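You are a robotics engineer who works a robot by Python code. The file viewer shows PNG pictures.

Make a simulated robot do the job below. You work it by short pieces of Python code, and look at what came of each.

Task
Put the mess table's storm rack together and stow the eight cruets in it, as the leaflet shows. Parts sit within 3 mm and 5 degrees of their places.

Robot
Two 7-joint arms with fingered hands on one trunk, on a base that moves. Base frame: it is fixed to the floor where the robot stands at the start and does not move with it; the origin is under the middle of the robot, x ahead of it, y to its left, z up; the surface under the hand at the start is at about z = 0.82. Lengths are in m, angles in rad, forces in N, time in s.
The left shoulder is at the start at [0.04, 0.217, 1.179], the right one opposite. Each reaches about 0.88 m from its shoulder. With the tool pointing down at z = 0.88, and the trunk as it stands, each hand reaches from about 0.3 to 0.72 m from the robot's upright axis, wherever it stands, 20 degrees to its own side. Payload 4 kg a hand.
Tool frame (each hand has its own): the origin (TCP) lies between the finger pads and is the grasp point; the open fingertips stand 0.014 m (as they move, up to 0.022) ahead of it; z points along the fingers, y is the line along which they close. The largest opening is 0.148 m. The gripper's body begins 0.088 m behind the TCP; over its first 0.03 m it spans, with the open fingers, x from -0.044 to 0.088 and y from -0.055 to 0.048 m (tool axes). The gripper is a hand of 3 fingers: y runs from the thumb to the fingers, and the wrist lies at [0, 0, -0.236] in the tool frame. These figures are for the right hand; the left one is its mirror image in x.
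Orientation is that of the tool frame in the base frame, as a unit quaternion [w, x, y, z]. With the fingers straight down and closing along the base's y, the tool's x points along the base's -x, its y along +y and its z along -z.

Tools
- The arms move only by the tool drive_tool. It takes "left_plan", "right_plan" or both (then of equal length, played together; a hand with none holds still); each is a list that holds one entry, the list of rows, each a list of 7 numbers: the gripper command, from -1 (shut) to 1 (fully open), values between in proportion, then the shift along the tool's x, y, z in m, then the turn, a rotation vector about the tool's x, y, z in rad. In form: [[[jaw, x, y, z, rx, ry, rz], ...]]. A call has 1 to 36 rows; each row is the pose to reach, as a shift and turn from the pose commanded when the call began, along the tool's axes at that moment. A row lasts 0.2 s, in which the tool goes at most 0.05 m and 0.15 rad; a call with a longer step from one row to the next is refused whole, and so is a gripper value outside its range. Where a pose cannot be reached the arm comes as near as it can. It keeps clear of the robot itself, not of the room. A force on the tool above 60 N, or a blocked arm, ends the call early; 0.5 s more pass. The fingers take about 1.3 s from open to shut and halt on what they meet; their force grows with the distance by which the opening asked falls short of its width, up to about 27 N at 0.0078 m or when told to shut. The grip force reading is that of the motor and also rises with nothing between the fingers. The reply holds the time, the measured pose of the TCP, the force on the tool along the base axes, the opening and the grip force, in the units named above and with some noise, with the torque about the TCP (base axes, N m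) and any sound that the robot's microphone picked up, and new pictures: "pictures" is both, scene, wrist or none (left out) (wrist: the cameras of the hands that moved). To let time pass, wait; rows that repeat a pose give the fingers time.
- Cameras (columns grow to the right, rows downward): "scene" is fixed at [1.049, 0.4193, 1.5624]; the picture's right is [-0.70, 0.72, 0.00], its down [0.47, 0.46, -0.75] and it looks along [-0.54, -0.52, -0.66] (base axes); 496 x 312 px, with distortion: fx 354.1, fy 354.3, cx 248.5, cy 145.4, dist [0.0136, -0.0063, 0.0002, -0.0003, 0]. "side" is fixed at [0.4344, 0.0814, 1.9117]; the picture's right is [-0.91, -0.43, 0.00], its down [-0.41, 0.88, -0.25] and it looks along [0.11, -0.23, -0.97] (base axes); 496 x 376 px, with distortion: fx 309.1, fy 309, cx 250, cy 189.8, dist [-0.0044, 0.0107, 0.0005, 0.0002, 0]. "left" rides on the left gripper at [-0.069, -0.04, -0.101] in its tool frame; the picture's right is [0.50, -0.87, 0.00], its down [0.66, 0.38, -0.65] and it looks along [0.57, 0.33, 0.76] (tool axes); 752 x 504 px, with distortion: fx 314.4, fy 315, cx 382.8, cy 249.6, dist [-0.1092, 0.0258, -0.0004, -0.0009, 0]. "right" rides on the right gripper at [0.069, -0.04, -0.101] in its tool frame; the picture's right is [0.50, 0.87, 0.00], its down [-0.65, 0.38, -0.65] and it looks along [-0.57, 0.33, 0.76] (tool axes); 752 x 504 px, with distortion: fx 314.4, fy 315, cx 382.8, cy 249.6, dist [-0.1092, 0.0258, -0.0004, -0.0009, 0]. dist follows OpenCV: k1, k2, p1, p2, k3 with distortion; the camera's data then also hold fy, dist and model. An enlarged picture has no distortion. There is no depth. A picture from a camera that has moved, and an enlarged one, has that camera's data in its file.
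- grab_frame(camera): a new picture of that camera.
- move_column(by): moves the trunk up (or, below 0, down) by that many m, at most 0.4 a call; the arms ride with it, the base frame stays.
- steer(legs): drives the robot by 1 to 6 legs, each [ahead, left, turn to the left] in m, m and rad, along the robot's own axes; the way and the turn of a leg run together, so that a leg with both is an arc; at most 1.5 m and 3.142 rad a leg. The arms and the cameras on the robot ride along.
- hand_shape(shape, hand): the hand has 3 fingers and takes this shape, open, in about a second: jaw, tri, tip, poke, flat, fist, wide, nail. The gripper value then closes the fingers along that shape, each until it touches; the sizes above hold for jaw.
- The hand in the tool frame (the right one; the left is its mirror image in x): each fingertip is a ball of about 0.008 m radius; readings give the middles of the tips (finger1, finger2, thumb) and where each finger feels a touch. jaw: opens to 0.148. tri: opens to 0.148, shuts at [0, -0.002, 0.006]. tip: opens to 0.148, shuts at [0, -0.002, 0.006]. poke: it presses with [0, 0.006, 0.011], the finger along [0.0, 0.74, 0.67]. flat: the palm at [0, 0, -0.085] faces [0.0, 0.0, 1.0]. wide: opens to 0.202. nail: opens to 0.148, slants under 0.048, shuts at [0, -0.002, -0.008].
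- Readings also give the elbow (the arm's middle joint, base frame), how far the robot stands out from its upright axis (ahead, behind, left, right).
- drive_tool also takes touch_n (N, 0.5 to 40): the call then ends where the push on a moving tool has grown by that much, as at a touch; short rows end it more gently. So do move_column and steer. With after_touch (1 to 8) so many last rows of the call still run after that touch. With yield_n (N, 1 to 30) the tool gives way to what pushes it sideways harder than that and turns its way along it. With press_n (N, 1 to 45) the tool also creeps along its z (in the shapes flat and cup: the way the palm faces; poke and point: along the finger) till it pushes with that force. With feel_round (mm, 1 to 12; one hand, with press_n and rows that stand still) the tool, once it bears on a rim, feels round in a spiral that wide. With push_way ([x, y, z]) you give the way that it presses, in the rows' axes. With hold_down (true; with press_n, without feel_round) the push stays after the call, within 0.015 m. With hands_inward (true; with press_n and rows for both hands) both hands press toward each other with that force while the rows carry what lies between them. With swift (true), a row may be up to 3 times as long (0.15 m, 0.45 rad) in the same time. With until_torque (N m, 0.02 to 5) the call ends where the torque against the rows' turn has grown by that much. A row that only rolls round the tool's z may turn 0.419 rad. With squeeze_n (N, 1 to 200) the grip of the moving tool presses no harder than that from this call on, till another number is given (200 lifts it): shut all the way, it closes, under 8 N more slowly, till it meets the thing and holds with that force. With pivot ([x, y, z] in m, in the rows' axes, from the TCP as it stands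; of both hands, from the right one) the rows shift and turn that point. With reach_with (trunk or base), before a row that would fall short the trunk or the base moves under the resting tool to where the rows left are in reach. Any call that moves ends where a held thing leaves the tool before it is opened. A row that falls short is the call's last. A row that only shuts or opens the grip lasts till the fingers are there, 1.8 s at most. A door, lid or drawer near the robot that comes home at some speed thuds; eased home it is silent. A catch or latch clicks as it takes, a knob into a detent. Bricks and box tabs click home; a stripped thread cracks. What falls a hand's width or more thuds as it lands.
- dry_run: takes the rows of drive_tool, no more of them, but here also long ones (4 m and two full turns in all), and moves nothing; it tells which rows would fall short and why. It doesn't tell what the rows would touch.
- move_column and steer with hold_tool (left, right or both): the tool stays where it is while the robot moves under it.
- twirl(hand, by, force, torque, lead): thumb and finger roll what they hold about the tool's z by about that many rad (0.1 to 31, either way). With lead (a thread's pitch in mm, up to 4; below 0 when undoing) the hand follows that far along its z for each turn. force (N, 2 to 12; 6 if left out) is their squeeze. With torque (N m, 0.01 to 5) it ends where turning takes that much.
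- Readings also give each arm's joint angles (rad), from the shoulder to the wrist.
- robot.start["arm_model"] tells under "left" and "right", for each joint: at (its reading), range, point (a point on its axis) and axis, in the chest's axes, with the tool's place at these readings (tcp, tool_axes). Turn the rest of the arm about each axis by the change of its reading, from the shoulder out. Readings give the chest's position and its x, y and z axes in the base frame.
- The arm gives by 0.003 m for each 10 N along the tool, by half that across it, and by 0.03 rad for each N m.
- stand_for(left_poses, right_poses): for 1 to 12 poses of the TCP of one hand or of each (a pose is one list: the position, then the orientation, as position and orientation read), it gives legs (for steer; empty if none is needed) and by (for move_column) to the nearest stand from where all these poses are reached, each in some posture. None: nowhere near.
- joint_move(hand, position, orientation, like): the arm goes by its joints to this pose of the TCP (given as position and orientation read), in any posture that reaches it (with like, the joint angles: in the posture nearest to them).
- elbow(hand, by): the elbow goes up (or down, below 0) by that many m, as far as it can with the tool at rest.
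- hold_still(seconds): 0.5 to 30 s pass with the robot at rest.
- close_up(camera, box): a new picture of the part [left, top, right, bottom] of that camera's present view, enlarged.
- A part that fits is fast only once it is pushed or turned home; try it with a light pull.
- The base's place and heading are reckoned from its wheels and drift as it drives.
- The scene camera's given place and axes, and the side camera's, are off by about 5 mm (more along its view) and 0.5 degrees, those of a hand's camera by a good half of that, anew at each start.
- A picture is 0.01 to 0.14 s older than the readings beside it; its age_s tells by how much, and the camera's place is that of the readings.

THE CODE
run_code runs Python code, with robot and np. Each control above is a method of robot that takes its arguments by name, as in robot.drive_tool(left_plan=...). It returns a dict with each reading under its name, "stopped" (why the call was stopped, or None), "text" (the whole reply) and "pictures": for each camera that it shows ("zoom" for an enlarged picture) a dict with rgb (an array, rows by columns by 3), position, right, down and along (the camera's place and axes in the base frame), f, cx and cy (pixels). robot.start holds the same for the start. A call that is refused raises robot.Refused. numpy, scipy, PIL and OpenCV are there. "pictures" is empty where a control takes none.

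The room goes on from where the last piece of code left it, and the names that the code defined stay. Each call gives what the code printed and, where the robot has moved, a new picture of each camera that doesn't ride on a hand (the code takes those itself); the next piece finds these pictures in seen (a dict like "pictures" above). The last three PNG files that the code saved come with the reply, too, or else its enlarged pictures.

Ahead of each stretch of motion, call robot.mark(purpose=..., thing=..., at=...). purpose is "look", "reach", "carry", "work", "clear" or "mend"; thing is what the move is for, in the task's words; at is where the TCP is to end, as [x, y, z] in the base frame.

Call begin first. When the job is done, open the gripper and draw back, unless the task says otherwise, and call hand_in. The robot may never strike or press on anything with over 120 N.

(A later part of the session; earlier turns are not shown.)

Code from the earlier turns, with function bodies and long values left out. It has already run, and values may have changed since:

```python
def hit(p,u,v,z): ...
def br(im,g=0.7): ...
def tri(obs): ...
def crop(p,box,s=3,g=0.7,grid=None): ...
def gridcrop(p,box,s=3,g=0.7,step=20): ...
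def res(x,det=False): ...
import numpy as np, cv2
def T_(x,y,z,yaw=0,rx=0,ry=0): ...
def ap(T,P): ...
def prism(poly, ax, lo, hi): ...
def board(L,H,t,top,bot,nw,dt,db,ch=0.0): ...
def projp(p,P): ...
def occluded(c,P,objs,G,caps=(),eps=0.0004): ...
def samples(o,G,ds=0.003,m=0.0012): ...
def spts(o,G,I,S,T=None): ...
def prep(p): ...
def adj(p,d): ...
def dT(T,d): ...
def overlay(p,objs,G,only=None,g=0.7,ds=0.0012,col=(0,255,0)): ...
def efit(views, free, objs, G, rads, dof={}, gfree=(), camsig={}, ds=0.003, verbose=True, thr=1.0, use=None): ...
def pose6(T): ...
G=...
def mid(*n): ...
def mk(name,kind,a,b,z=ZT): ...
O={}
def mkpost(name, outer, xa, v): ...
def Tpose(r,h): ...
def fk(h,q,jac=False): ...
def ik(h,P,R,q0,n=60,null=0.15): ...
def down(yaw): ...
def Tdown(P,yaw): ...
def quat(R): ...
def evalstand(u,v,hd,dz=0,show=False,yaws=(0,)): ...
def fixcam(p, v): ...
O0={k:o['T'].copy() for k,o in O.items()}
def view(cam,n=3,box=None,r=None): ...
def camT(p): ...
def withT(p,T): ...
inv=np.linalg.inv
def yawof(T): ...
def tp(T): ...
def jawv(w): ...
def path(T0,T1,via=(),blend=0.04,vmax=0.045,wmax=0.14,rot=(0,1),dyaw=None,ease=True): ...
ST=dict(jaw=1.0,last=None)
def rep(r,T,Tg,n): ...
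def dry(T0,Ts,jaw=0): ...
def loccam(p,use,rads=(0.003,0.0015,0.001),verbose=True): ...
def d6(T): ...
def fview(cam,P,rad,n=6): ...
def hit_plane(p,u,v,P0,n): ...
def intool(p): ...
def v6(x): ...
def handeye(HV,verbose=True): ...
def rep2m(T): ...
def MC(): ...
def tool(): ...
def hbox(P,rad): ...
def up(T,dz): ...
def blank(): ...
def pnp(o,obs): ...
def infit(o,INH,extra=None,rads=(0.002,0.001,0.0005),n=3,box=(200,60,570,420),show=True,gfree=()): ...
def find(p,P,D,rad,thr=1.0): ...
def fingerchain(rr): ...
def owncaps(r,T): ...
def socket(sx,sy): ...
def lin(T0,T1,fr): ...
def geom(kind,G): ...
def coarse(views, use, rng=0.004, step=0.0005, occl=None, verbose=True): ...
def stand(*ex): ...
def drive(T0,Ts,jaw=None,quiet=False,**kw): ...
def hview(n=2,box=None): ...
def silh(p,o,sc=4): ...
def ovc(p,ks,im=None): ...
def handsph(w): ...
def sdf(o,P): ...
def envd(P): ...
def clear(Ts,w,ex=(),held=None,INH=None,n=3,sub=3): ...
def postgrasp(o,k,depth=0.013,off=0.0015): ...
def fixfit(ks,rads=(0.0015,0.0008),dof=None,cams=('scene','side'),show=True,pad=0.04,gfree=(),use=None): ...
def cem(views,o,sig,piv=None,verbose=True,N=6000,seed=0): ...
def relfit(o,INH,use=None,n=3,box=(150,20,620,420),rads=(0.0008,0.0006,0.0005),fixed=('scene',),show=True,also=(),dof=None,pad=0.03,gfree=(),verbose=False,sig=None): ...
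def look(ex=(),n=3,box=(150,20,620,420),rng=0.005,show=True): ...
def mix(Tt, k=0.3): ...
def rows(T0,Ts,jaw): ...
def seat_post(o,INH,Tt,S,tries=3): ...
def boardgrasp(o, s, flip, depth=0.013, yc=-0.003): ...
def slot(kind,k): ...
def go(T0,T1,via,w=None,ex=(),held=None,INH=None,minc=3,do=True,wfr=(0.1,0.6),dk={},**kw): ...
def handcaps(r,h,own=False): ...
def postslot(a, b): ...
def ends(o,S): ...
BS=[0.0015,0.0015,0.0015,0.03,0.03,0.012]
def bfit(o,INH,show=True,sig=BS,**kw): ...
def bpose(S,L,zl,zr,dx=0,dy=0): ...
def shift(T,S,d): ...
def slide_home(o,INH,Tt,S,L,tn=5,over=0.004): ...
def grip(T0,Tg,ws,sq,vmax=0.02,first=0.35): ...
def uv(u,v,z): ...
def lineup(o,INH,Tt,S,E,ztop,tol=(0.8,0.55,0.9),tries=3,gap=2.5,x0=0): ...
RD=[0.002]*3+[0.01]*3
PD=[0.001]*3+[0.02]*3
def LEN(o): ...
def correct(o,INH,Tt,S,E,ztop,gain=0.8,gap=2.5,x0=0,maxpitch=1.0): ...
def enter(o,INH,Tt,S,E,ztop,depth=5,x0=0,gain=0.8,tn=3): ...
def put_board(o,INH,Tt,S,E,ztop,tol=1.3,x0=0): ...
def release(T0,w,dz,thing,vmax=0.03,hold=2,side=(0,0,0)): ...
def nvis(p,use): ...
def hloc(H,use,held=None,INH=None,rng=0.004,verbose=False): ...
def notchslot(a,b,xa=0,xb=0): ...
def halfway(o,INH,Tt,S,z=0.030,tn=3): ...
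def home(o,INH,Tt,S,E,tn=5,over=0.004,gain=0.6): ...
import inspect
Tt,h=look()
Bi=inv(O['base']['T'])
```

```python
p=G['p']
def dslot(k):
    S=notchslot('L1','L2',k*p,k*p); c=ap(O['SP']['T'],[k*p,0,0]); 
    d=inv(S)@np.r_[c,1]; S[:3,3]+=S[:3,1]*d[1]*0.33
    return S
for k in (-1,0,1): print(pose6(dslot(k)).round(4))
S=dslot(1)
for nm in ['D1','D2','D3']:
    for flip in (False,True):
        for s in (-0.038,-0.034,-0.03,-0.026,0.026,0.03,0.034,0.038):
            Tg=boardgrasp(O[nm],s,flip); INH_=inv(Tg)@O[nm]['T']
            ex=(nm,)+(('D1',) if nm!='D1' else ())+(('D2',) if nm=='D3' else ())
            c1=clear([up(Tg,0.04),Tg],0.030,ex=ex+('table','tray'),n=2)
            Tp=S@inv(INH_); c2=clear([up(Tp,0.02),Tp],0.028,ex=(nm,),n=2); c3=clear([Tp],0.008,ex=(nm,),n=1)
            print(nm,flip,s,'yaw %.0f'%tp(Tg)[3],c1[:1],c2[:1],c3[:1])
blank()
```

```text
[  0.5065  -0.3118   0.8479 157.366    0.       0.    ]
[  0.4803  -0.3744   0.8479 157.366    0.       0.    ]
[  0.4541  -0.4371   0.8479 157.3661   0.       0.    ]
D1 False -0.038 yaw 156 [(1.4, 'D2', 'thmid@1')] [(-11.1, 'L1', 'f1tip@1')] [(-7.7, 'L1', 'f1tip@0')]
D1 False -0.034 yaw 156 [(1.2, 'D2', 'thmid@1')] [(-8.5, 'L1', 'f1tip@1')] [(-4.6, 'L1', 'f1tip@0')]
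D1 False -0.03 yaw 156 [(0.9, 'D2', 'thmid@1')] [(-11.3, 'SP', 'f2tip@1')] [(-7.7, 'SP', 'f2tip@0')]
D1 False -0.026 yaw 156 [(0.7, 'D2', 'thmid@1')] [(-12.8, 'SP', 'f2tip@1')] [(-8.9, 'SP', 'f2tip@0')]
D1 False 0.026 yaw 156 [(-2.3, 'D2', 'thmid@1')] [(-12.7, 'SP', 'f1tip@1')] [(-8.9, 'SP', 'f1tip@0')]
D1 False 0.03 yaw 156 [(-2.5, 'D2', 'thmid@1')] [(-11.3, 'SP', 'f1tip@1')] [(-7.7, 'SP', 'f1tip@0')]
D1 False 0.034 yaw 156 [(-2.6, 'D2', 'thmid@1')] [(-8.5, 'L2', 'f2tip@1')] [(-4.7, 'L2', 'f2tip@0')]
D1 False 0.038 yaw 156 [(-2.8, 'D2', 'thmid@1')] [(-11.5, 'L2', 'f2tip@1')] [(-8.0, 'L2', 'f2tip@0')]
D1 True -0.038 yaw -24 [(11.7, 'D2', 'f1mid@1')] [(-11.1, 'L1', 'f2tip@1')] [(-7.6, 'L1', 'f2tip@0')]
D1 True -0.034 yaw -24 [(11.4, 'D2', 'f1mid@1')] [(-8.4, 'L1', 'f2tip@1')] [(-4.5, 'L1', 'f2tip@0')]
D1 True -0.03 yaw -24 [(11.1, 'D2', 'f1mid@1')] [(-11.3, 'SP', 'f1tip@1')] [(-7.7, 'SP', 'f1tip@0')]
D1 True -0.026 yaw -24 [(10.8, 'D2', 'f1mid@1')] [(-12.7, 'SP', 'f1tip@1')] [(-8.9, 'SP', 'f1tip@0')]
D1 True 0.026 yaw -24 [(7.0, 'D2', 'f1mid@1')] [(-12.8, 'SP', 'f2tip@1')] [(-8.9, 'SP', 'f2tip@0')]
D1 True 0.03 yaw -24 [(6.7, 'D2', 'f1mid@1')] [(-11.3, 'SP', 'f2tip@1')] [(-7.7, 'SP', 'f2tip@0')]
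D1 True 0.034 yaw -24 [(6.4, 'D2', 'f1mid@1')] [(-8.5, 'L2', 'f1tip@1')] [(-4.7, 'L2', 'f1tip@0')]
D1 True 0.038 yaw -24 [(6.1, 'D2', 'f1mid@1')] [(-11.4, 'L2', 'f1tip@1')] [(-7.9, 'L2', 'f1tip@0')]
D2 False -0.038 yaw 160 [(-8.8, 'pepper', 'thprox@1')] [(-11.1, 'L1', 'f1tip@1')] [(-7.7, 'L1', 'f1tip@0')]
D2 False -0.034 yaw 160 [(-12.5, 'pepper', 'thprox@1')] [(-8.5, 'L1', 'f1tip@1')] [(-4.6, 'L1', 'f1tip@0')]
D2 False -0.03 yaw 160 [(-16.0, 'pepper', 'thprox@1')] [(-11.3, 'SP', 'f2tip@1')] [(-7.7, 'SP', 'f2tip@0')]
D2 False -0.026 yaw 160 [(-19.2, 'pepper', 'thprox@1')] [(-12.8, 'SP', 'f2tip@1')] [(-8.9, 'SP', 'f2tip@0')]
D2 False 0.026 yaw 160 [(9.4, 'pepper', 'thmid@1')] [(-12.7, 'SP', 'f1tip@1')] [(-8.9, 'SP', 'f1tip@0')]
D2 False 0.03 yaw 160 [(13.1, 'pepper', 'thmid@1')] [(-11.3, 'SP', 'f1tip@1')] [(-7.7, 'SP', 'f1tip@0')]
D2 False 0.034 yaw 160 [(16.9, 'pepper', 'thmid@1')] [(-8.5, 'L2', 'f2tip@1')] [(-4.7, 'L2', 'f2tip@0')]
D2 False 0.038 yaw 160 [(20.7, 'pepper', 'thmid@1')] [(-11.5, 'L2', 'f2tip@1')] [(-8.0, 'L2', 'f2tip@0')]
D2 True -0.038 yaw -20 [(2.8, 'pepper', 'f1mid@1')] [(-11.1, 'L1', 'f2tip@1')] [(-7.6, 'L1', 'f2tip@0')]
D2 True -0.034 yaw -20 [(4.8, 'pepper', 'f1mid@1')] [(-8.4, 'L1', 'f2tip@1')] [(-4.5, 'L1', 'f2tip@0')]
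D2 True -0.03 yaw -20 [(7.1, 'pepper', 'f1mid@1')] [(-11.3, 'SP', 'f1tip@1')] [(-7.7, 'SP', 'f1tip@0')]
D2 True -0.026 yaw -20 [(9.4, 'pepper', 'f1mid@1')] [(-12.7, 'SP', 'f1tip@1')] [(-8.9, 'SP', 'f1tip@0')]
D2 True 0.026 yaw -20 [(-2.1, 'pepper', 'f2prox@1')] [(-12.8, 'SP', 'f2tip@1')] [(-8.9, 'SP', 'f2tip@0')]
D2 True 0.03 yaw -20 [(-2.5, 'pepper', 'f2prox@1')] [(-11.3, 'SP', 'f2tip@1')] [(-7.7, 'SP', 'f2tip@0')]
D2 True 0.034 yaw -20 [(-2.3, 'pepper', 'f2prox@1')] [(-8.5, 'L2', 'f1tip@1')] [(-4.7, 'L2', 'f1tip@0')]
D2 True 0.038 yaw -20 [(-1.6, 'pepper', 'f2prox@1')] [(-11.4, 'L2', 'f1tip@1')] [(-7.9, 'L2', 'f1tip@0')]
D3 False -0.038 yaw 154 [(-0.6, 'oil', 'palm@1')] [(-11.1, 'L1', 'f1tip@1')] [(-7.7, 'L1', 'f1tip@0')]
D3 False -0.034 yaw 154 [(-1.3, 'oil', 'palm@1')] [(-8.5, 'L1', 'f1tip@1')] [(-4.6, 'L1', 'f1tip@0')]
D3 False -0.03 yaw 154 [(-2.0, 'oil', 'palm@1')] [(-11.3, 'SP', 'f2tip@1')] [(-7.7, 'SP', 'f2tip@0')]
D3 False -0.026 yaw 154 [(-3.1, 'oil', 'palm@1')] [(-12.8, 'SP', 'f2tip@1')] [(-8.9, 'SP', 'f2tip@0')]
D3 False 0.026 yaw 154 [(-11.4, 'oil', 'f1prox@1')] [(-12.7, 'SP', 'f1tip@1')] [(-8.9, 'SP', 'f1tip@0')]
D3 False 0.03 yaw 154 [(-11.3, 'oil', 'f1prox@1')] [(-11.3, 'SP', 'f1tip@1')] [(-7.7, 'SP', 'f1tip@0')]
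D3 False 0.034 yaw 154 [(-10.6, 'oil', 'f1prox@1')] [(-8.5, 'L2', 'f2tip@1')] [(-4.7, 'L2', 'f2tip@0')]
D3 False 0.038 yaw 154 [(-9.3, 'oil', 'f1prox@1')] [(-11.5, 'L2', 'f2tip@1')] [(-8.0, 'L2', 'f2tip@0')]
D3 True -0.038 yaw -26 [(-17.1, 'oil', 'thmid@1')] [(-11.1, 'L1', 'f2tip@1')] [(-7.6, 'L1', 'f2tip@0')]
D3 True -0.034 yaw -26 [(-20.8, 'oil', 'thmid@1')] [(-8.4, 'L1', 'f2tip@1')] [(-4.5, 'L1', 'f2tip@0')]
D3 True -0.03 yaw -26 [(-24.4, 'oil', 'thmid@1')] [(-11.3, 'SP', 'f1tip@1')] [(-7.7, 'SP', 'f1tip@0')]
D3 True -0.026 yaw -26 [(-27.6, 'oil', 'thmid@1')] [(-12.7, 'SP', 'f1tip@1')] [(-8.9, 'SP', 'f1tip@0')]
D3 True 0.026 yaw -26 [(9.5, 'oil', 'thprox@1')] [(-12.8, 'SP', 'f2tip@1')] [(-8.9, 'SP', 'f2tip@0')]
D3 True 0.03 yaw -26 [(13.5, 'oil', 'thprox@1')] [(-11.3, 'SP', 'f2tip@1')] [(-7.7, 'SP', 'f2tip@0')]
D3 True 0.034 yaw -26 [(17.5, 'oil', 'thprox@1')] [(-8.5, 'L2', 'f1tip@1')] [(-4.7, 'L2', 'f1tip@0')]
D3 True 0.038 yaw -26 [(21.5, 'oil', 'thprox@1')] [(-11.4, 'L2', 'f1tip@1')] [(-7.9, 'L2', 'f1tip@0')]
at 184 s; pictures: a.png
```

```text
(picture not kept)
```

```python
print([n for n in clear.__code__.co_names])
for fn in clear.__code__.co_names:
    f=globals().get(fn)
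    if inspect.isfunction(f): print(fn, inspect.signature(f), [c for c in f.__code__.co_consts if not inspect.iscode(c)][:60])
for depth in (0.013,0.011,0.009,0.007):
    Tg=boardgrasp(O['D1'],-0.034,True,depth=depth); INH_=inv(Tg)@O['D1']['T']; Tp=S@inv(INH_)
    print(depth,[(w,clear([Tp],w,ex=('D1',),n=2)) for w in (0.008,0.016,0.022)])
print(ST['last']['text'])
blank()
```

```text
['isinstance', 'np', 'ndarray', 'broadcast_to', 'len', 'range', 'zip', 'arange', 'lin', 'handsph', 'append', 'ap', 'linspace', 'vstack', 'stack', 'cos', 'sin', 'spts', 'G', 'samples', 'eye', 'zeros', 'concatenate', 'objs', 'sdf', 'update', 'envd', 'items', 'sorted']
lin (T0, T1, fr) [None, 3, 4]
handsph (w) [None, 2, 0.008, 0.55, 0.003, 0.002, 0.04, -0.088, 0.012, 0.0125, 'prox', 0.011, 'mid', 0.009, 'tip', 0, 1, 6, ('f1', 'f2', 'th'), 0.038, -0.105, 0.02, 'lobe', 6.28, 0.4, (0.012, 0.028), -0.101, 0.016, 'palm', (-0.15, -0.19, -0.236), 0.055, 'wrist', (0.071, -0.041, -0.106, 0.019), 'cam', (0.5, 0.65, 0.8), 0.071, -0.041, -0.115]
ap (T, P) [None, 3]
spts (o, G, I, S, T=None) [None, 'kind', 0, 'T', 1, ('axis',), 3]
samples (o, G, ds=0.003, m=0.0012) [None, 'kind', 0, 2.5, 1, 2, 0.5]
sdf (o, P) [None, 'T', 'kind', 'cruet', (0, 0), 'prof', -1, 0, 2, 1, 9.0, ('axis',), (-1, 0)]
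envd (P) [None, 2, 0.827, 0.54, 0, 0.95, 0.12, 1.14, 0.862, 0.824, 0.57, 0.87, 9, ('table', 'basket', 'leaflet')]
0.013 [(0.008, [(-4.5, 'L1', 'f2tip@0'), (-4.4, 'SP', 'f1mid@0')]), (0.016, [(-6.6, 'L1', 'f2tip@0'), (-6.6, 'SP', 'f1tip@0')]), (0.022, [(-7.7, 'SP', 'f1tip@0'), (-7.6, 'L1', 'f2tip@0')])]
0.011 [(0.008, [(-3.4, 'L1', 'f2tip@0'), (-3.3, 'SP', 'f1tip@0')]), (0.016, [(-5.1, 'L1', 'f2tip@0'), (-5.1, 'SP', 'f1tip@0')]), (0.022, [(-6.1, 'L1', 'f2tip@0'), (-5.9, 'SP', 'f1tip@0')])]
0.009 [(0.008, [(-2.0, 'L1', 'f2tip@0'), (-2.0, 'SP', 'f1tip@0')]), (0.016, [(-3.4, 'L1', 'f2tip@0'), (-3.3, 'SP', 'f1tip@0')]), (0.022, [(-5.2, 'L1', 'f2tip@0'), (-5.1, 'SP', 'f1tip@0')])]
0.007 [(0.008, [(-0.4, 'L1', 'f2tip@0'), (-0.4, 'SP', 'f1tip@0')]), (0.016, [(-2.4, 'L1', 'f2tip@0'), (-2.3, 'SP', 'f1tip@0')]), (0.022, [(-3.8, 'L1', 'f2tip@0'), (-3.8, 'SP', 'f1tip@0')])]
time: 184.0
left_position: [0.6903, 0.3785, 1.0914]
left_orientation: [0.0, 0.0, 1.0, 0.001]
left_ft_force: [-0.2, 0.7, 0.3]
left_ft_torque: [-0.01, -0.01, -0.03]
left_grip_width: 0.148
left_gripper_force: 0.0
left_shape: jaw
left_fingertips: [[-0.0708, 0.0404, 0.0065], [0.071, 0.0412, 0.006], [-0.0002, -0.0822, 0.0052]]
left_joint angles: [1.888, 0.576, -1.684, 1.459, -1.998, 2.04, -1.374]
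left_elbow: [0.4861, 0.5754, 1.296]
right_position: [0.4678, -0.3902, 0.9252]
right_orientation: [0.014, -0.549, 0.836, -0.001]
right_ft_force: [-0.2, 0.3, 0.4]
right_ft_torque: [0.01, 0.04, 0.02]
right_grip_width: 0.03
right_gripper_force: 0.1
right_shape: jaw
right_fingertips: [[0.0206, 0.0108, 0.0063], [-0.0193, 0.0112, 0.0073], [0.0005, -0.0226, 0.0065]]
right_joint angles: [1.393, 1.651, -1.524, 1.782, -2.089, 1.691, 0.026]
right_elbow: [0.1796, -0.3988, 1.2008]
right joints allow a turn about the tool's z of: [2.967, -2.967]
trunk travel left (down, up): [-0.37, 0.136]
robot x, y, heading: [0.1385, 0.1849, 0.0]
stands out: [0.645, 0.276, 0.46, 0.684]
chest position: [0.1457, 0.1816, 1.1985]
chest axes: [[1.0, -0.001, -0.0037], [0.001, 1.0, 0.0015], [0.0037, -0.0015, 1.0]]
at 184 s; pictures: a.png
```

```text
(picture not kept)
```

```python
o=O['D1']; Tg=boardgrasp(o,-0.034,True,depth=0.010); T1=up(Tg,0.026)
print(tp(Tg))
robot.mark(purpose='reach',thing='cross divider',at=Tg[:3,3].tolist())
r=go(Tt,T1,[[*Tt[:2,3],0.955],[*Tg[:2,3],0.955]],w=0.030,rot=(0.05,0.8),blend=0.05)
Tt,h=look()
print(r['right_joint angles'] if 'right_joint angles' in r else '', r['right_elbow'])
```

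```text
[  0.4947  -0.1154   0.8695 -24.4783   0.       0.    ]
16 rows; clearance [(10.2, 'D1', 'f2tip@16'), (18.1, 'SP', 'f1tip@0'), (25.8, 'D2', 'f1tip@16'), (28.8, 'salt', 'f2mid@16')] every row is in reach
t=187.7 n=16 stop=None tool=[  0.4946  -0.1159   0.8952 -24.1344  -0.123    0.2017] err=[-0.1 -0.5 -0.2] [-0.12  0.2   0.34] F=[-0.3, -0.2, -0.7] M=[-0.03, -0.01, 0.0] w=0.03 gf=0.0
   ["right joints allow a turn about the tool's z of: [0.873, -5.934]"]
   q [1.248, 1.152, -1.438, 2.299, -2.372, 1.864, 2.541] tips [[0.0206, 0.0108, 0.0063], [-0.0193, 0.0112, 0.0073], [0.0005, -0.0226, 0.0065]]
coarse [ 1.  -0.5 -0.5] score 3.09 next 2.70 n 373
tool [  0.4938  -0.1148   0.8961 -24.2729   0.0048   0.0826] vs cmd [-0.9  0.6  0.6]
[1.248, 1.152, -1.438, 2.299, -2.372, 1.864, 2.541] [0.3481, -0.3559, 1.1469]
at 188 s; pictures: scene, side, a.png
```

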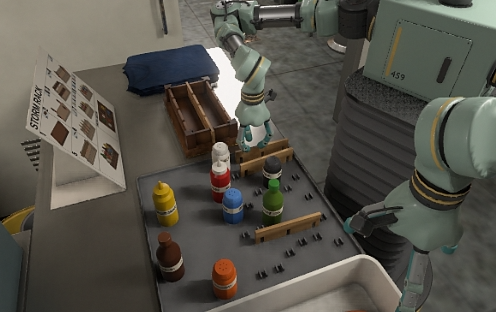

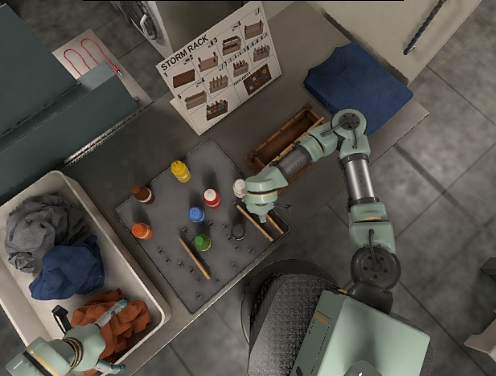

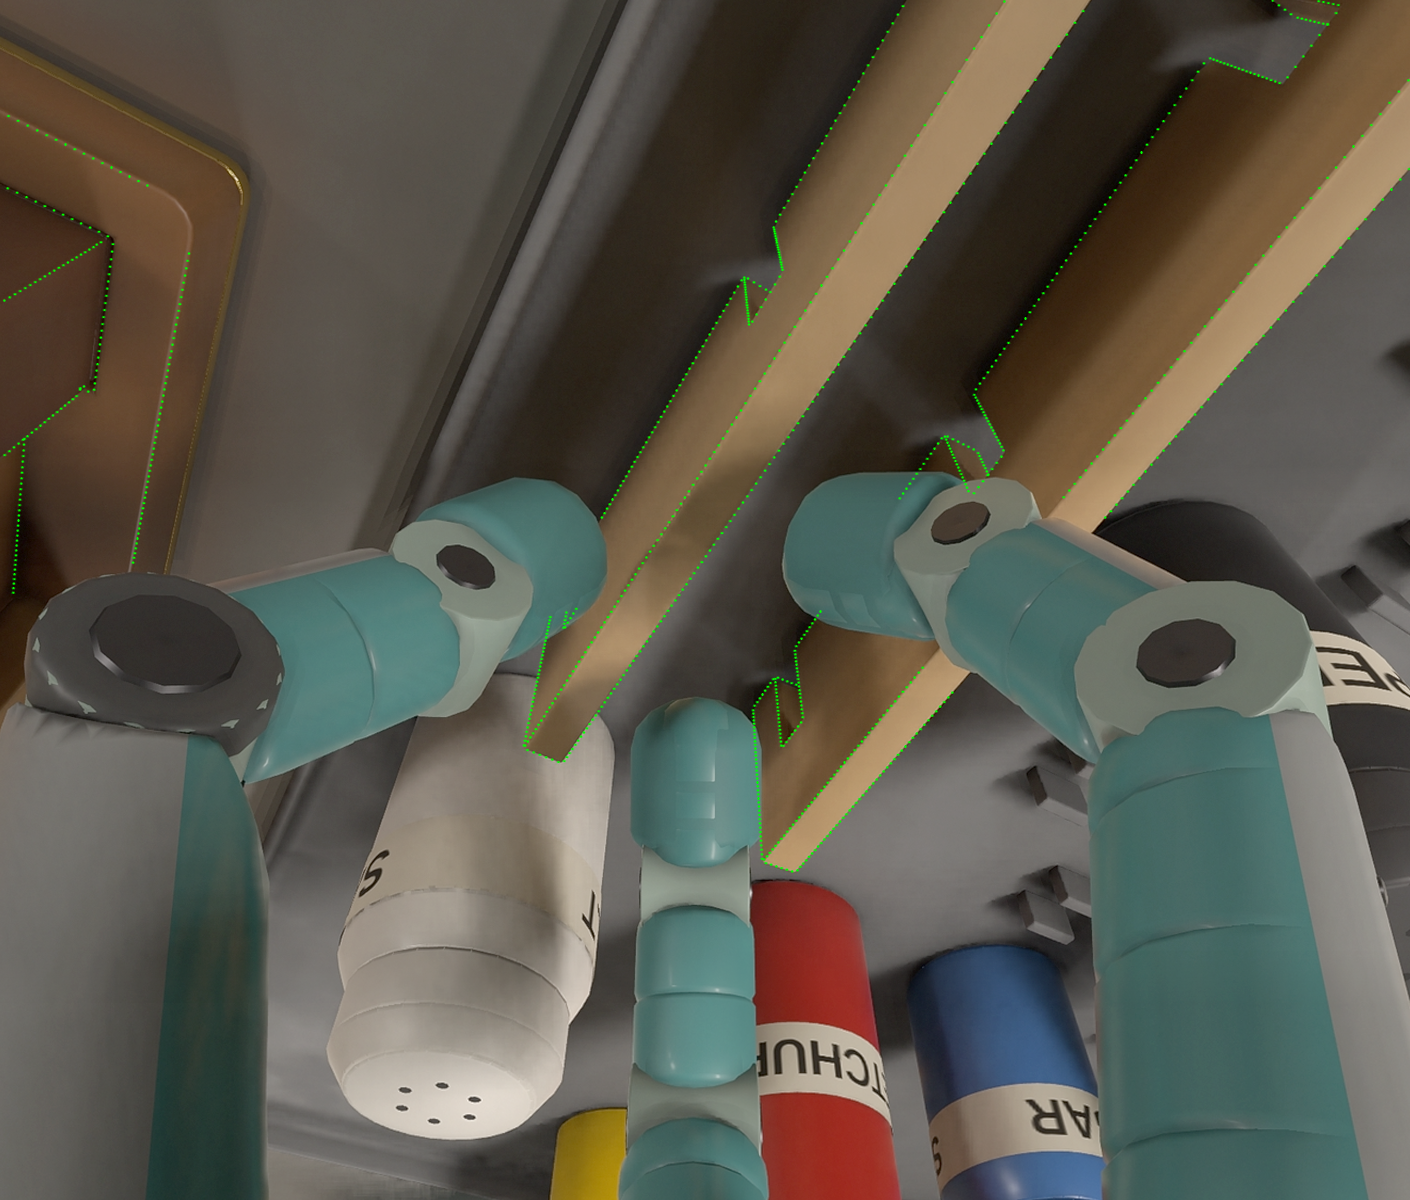

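```python
r=grip(mix(Tt,0.3),Tg,[0.021,0.014,0.004],24)
Tt=Tg.copy(); INH=inv(Tt)@o['T']
INH,Tt,vv=bfit(o,INH)
print(tp(Tt),pose6(o['T']).round(4),pose6(O0['D1']).round(4) if isinstance(O0['D1'],np.ndarray) else '')
```

```text
t=190.2 n=7 stop=None tool=[  0.4944  -0.1144   0.8695 -24.1615  -0.0479   0.2586] err=[-0.3  1.   0. ] [-0.05  0.26  0.32] F=[-0.2, 0.1, -0.6] M=[0.01, 0.0, 0.0] w=0.0214 gf=24.1
   ['right_mean force: [0.07, 0.5, 0.26]', 'right_touch: [-, -, [-0.0004, -0.0091, 0.0023]]', "right joints allow a turn about the tool's z of: [0.873, -5.934]"]
   q [1.183, 1.14, -1.454, 2.274, -2.414, 1.808, 2.56] tips [[0.0049, 0.005, 0.0013], [-0.0058, 0.0054, 0.0001], [0.0002, -0.0133, 0.0028]]
coarse [ 0.5 -1.  -0.5] score 3.25 next 2.72 n 163
cem D1 [-0.1 -1.5 -0.1] [ 1.  -0.8  0.1] score 2.84 (start 1.95)
tool [  0.4944  -0.1145   0.8704 -24.1969   0.0394   0.0726] vs cmd [-0.3   0.84  0.93] [0.04 0.07 0.28]
D1 [  0.4627  -0.1042   0.8269 155.8444  -1.2594   0.3321] slip [-0.9   0.53 -0.32 -1.25  0.41  0.05] sd [0.12 0.09 0.15 2.19 2.43 1.05]
[  0.4944  -0.1145   0.8704 -24.1969   0.0394   0.0726] [  0.4627  -0.1042   0.8269 155.8444  -1.2594   0.3321] [  0.4625  -0.104    0.8262 155.5217   0.       0.    ]
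at 190 s; pictures: scene, side, a.png, b.png, c.png
```

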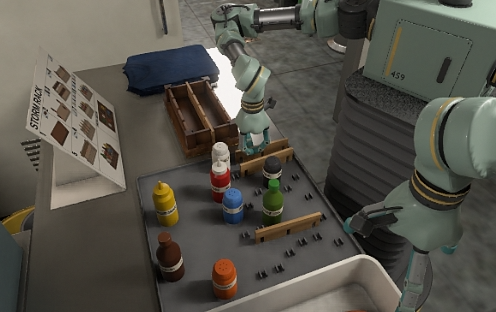

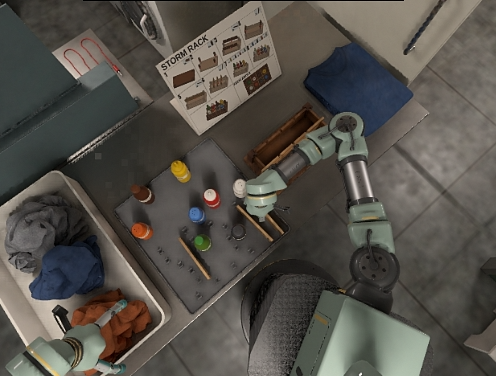

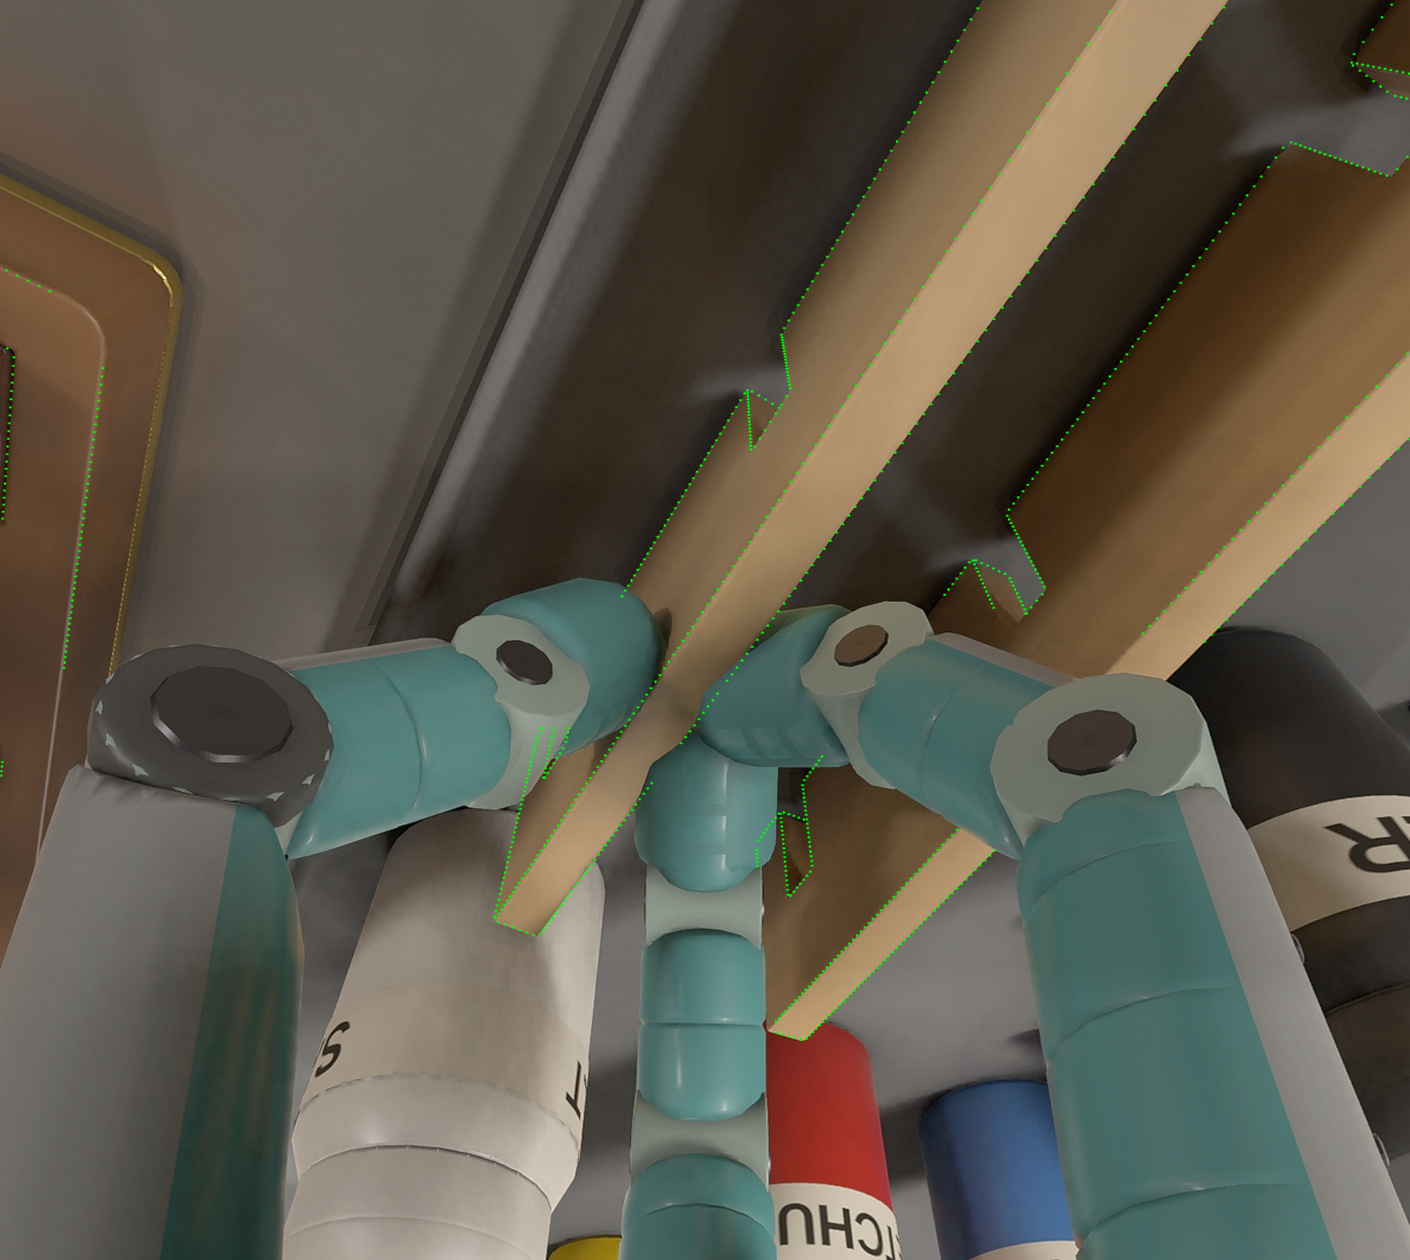

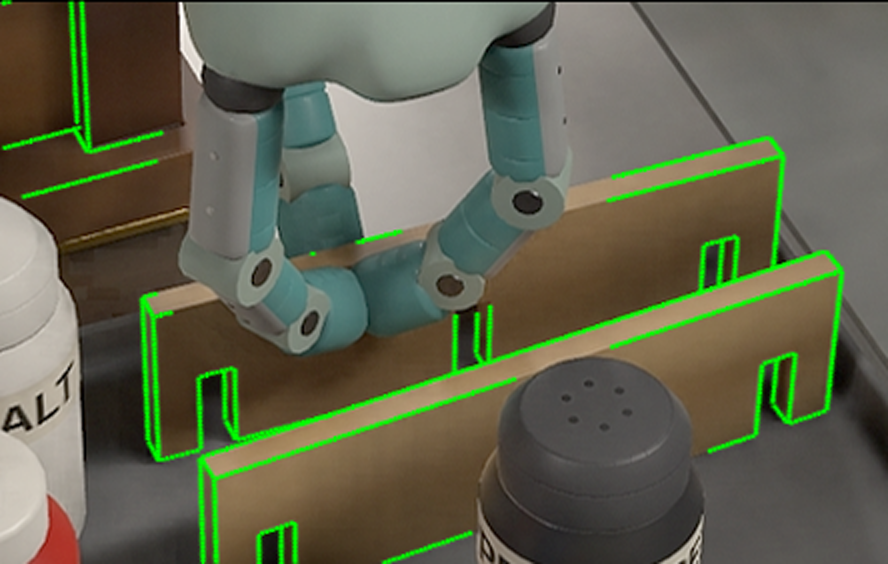

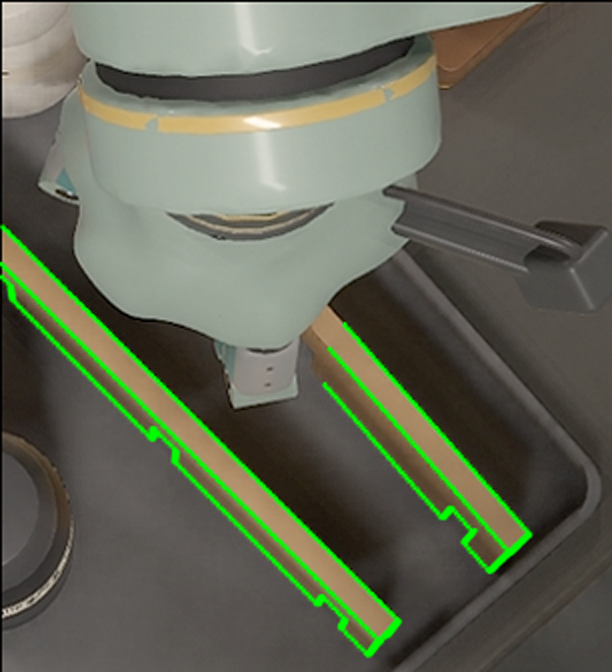

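```python
S=dslot(1); print((INH[:3,3]*1000).round(1))
robot.mark(purpose='carry',thing='cross divider',at=(S@inv(INH))[:3,3].tolist())
r=drive(Tt,[up(Tt,0.003),up(Tt,0.007)])
INH,Tt,vv=bfit(o,INH)
```

```text
[33.1 -3.5 43.6]
t=190.9 n=2 stop=None tool=[  0.495   -0.1143   0.8756 -24.2195   0.0184   0.1682] err=[ 0.6  0.2 -1.8] [-0.02  0.1  -0.02] F=[-0.4, 0.6, -1.9] M=[0.05, -0.01, 0.0] w=0.021 gf=24.2
   ['right_touch: [-, -, [-0.0003, -0.0088, 0.0033]]', "right joints allow a turn about the tool's z of: [0.873, -5.934]"]
   q [1.197, 1.145, -1.447, 2.281, -2.405, 1.82, 2.555] tips [[0.0049, 0.005, 0.0013], [-0.0058, 0.0054, 0.0001], [0.0002, -0.0133, 0.0028]]
coarse [0.  0.5 1. ] score 3.34 next 2.82 n 180
cem D1 [-0.2  0.2 -0.3] [-0.8 -0.8  0. ] score 2.86 (start 2.52)
tool [  0.4943  -0.1151   0.8765 -24.1333   0.0785   0.1276] vs cmd [-0.09 -0.59 -0.91] [0.04 0.05 0.06]
D1 [  0.463   -0.1052   0.8322 155.9738  -0.9849   1.3095] slip [-0.57  0.24 -0.77  0.29  1.04  0.09] sd [0.12 0.08 0.13 2.01 2.27 0.98]
at 191 s; pictures: scene, side, a.png, b.png, c.png
```

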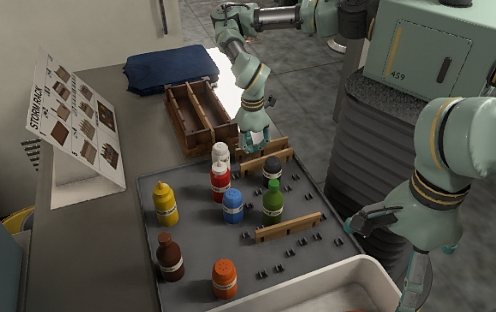

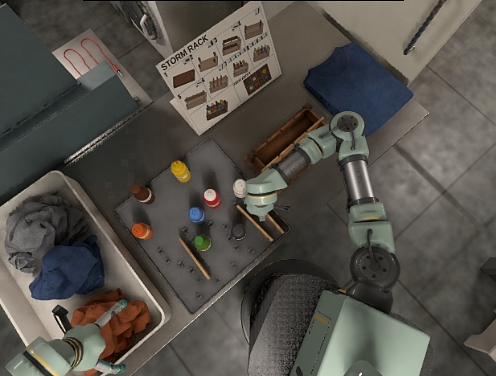

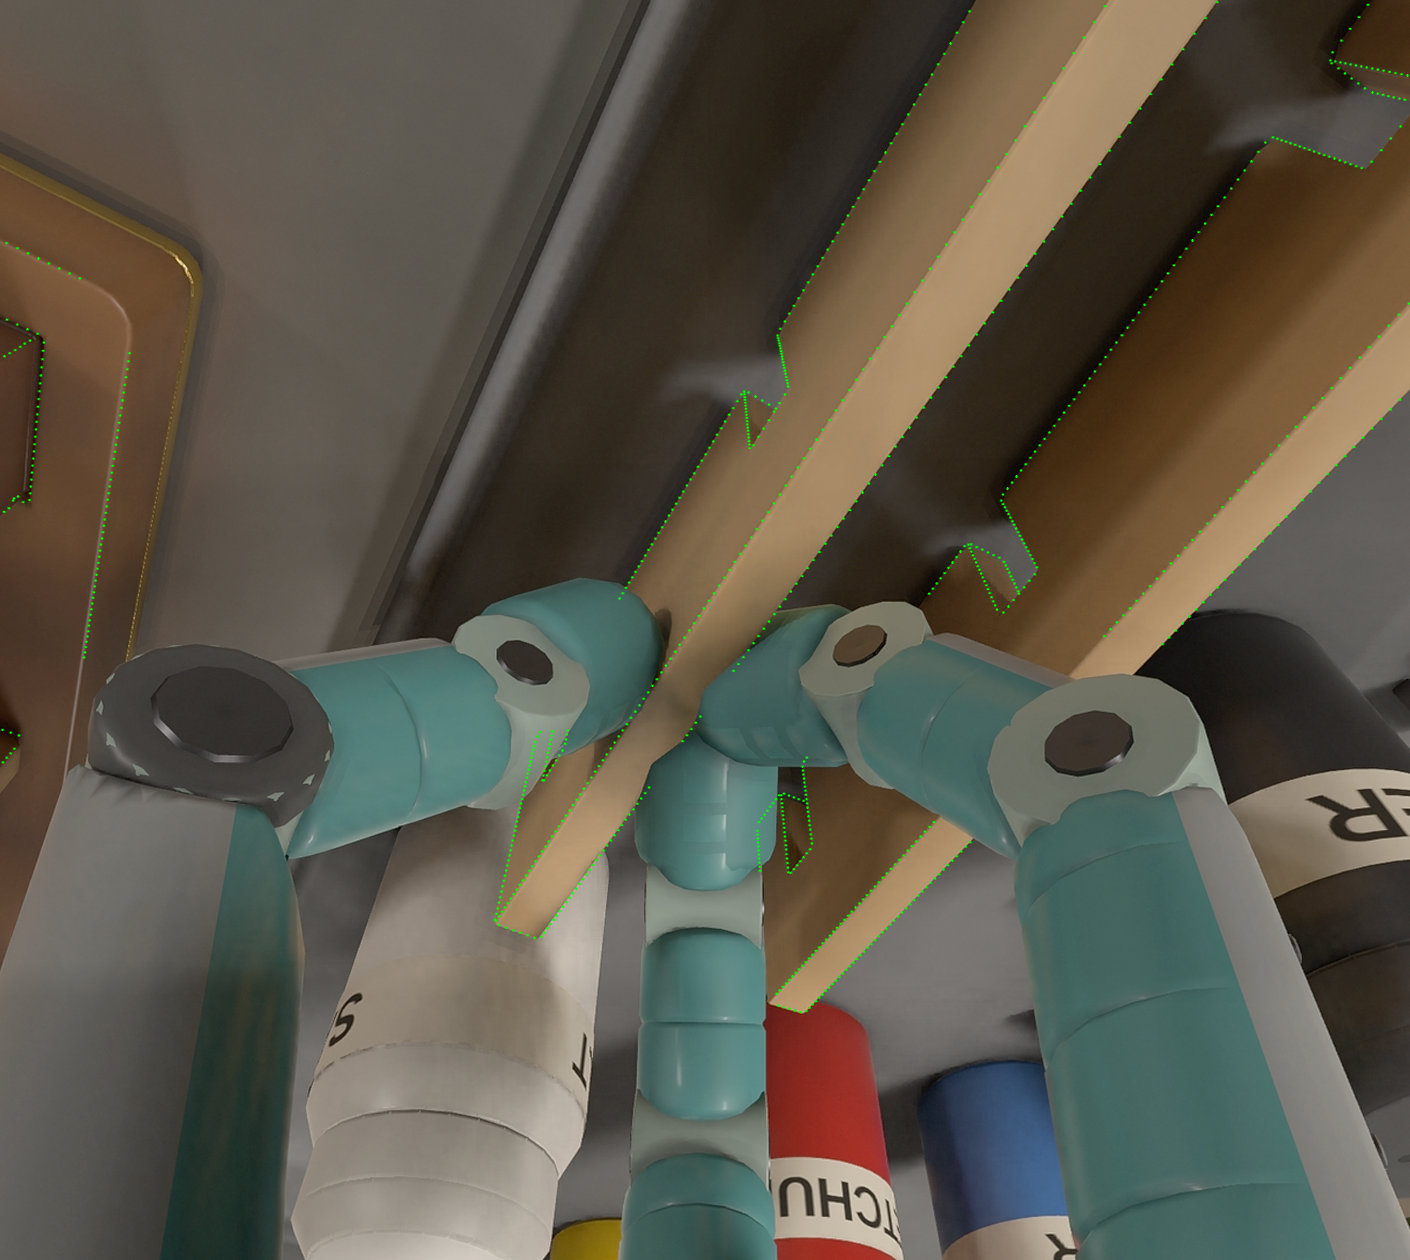

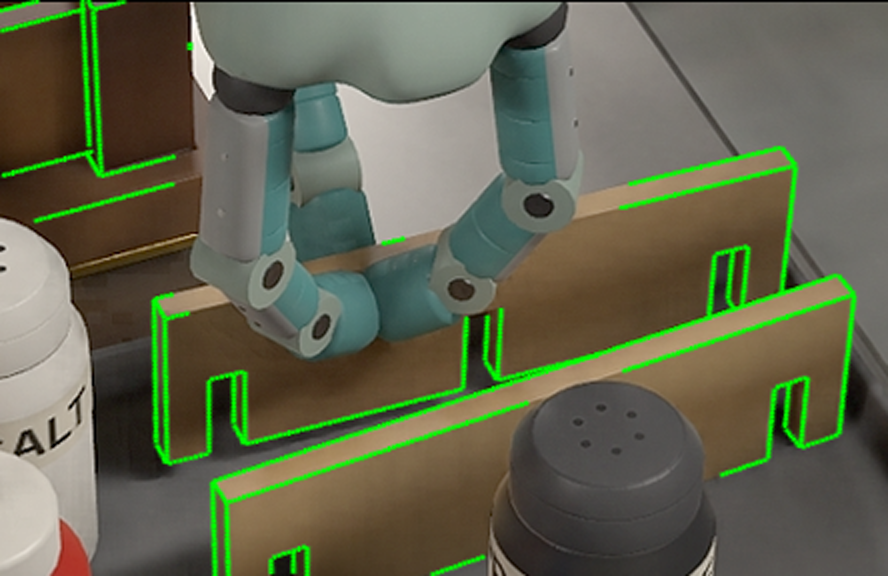

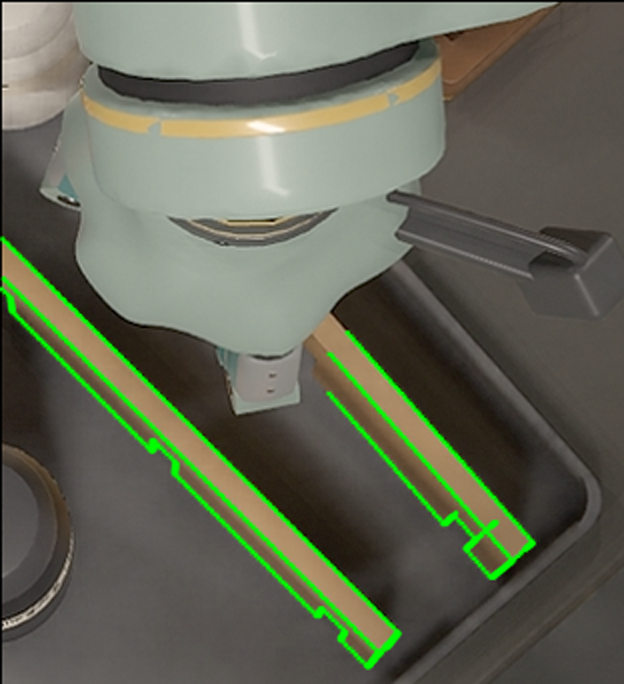

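```python
r=robot.hold_still(seconds=1.5); print(r['right_touch'],r['right_grip_width'],r.get('right_mean force'))
INH,Tt,vv=bfit(o,INH,show=False); blank()
```

```text
[None, None, [0.0006, -0.0093, 0.0026]] 0.021 [-0.05, -0.08, -0.4]
coarse [0.  0.5 1.5] score 3.29 next 2.88 n 180
cem D1 [ 0.1  0.1 -0.1] [-0. -0.  0.] score 2.85 (start 2.85)
tool [  0.4946  -0.1152   0.8762 -24.0554   0.1733   0.2008] vs cmd [ 0.16 -0.63 -1.23] [0.13 0.13 0.14]
D1 [  0.463   -0.1052   0.8323 156.0251  -1.0427   1.3416] slip [ 0.08  0.09  0.29 -0.    0.14 -0.02] sd [0.12 0.08 0.14 2.01 2.28 0.99]
at 192 s; pictures: scene, side, a.png
```

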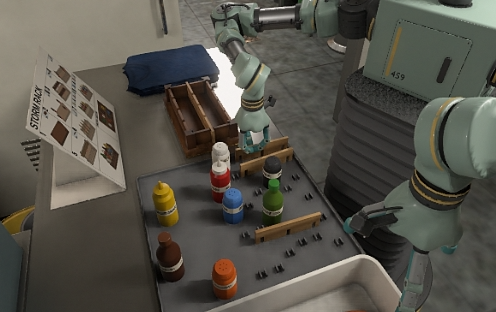

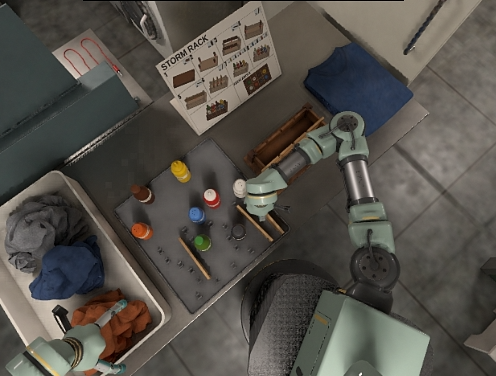

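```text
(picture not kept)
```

```python
T1=up(S,0.056)@inv(INH); zc=0.985
r=go(Tt,T1,[[*Tt[:2,3],zc],[*T1[:2,3],zc]],held=o,INH=INH,ex=('D1',),minc=-2,vmax=0.035,blend=0.035)
INH,Tt,vv=bfit(o,INH); E=ends(o,S)
```

```text
16 rows; clearance [(3.3, 'table', 'held@0'), (9.5, 'L2', 'held@16'), (9.6, 'SP', 'held@16'), (9.7, 'L1', 'held@16')] every row is in reach
t=195.9 n=16 stop=None tool=[  0.4835  -0.4457   0.9478 -23.0441  -0.1561   1.9026] err=[-3.5  0.2  0.8] [ 0.11  0.06 -0.33] F=[-0.3, 0.8, -0.5] M=[0.03, -0.03, 0.01] w=0.0209 gf=24.1
   ['right_touch: [-, -, [0.0001, -0.0089, 0.0029]]', "right joints allow a turn about the tool's z of: [1.571, -4.189]"]
   q [1.328, 1.567, -1.377, 1.513, -2.178, 1.881, 1.318] tips [[0.0049, 0.005, 0.0013], [-0.0047, 0.0049, 0.0003], [0.0002, -0.0133, 0.0028]]
coarse [ 3.5 -1.  -1. ] score 2.36 next 2.25 n 584
cem D1 [0.3 0.  0.1] [-0.4 -0.3  0.1] score 2.83 (start 2.71)
tool [  0.4835  -0.4446   0.9482 -23.0393  -0.3174   1.8459] vs cmd [-3.49  1.35  1.27] [-0.05 -0.   -0.32]
D1 [  0.4513  -0.436    0.9051 157.18     0.1357   0.4228] slip [-0.76  0.1  -0.01  0.09  0.4   0.14] sd [0.09 0.09 0.15 1.91 2.05 1.02]
ends(-x,+x) mm [[3.0, 0.32, 57.87], [3.0, -0.22, 56.64]] roll,pitch,yaw [ 0.14  0.42 -0.19]
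at 196 s; pictures: scene, side, a.png, b.png, c.png
```

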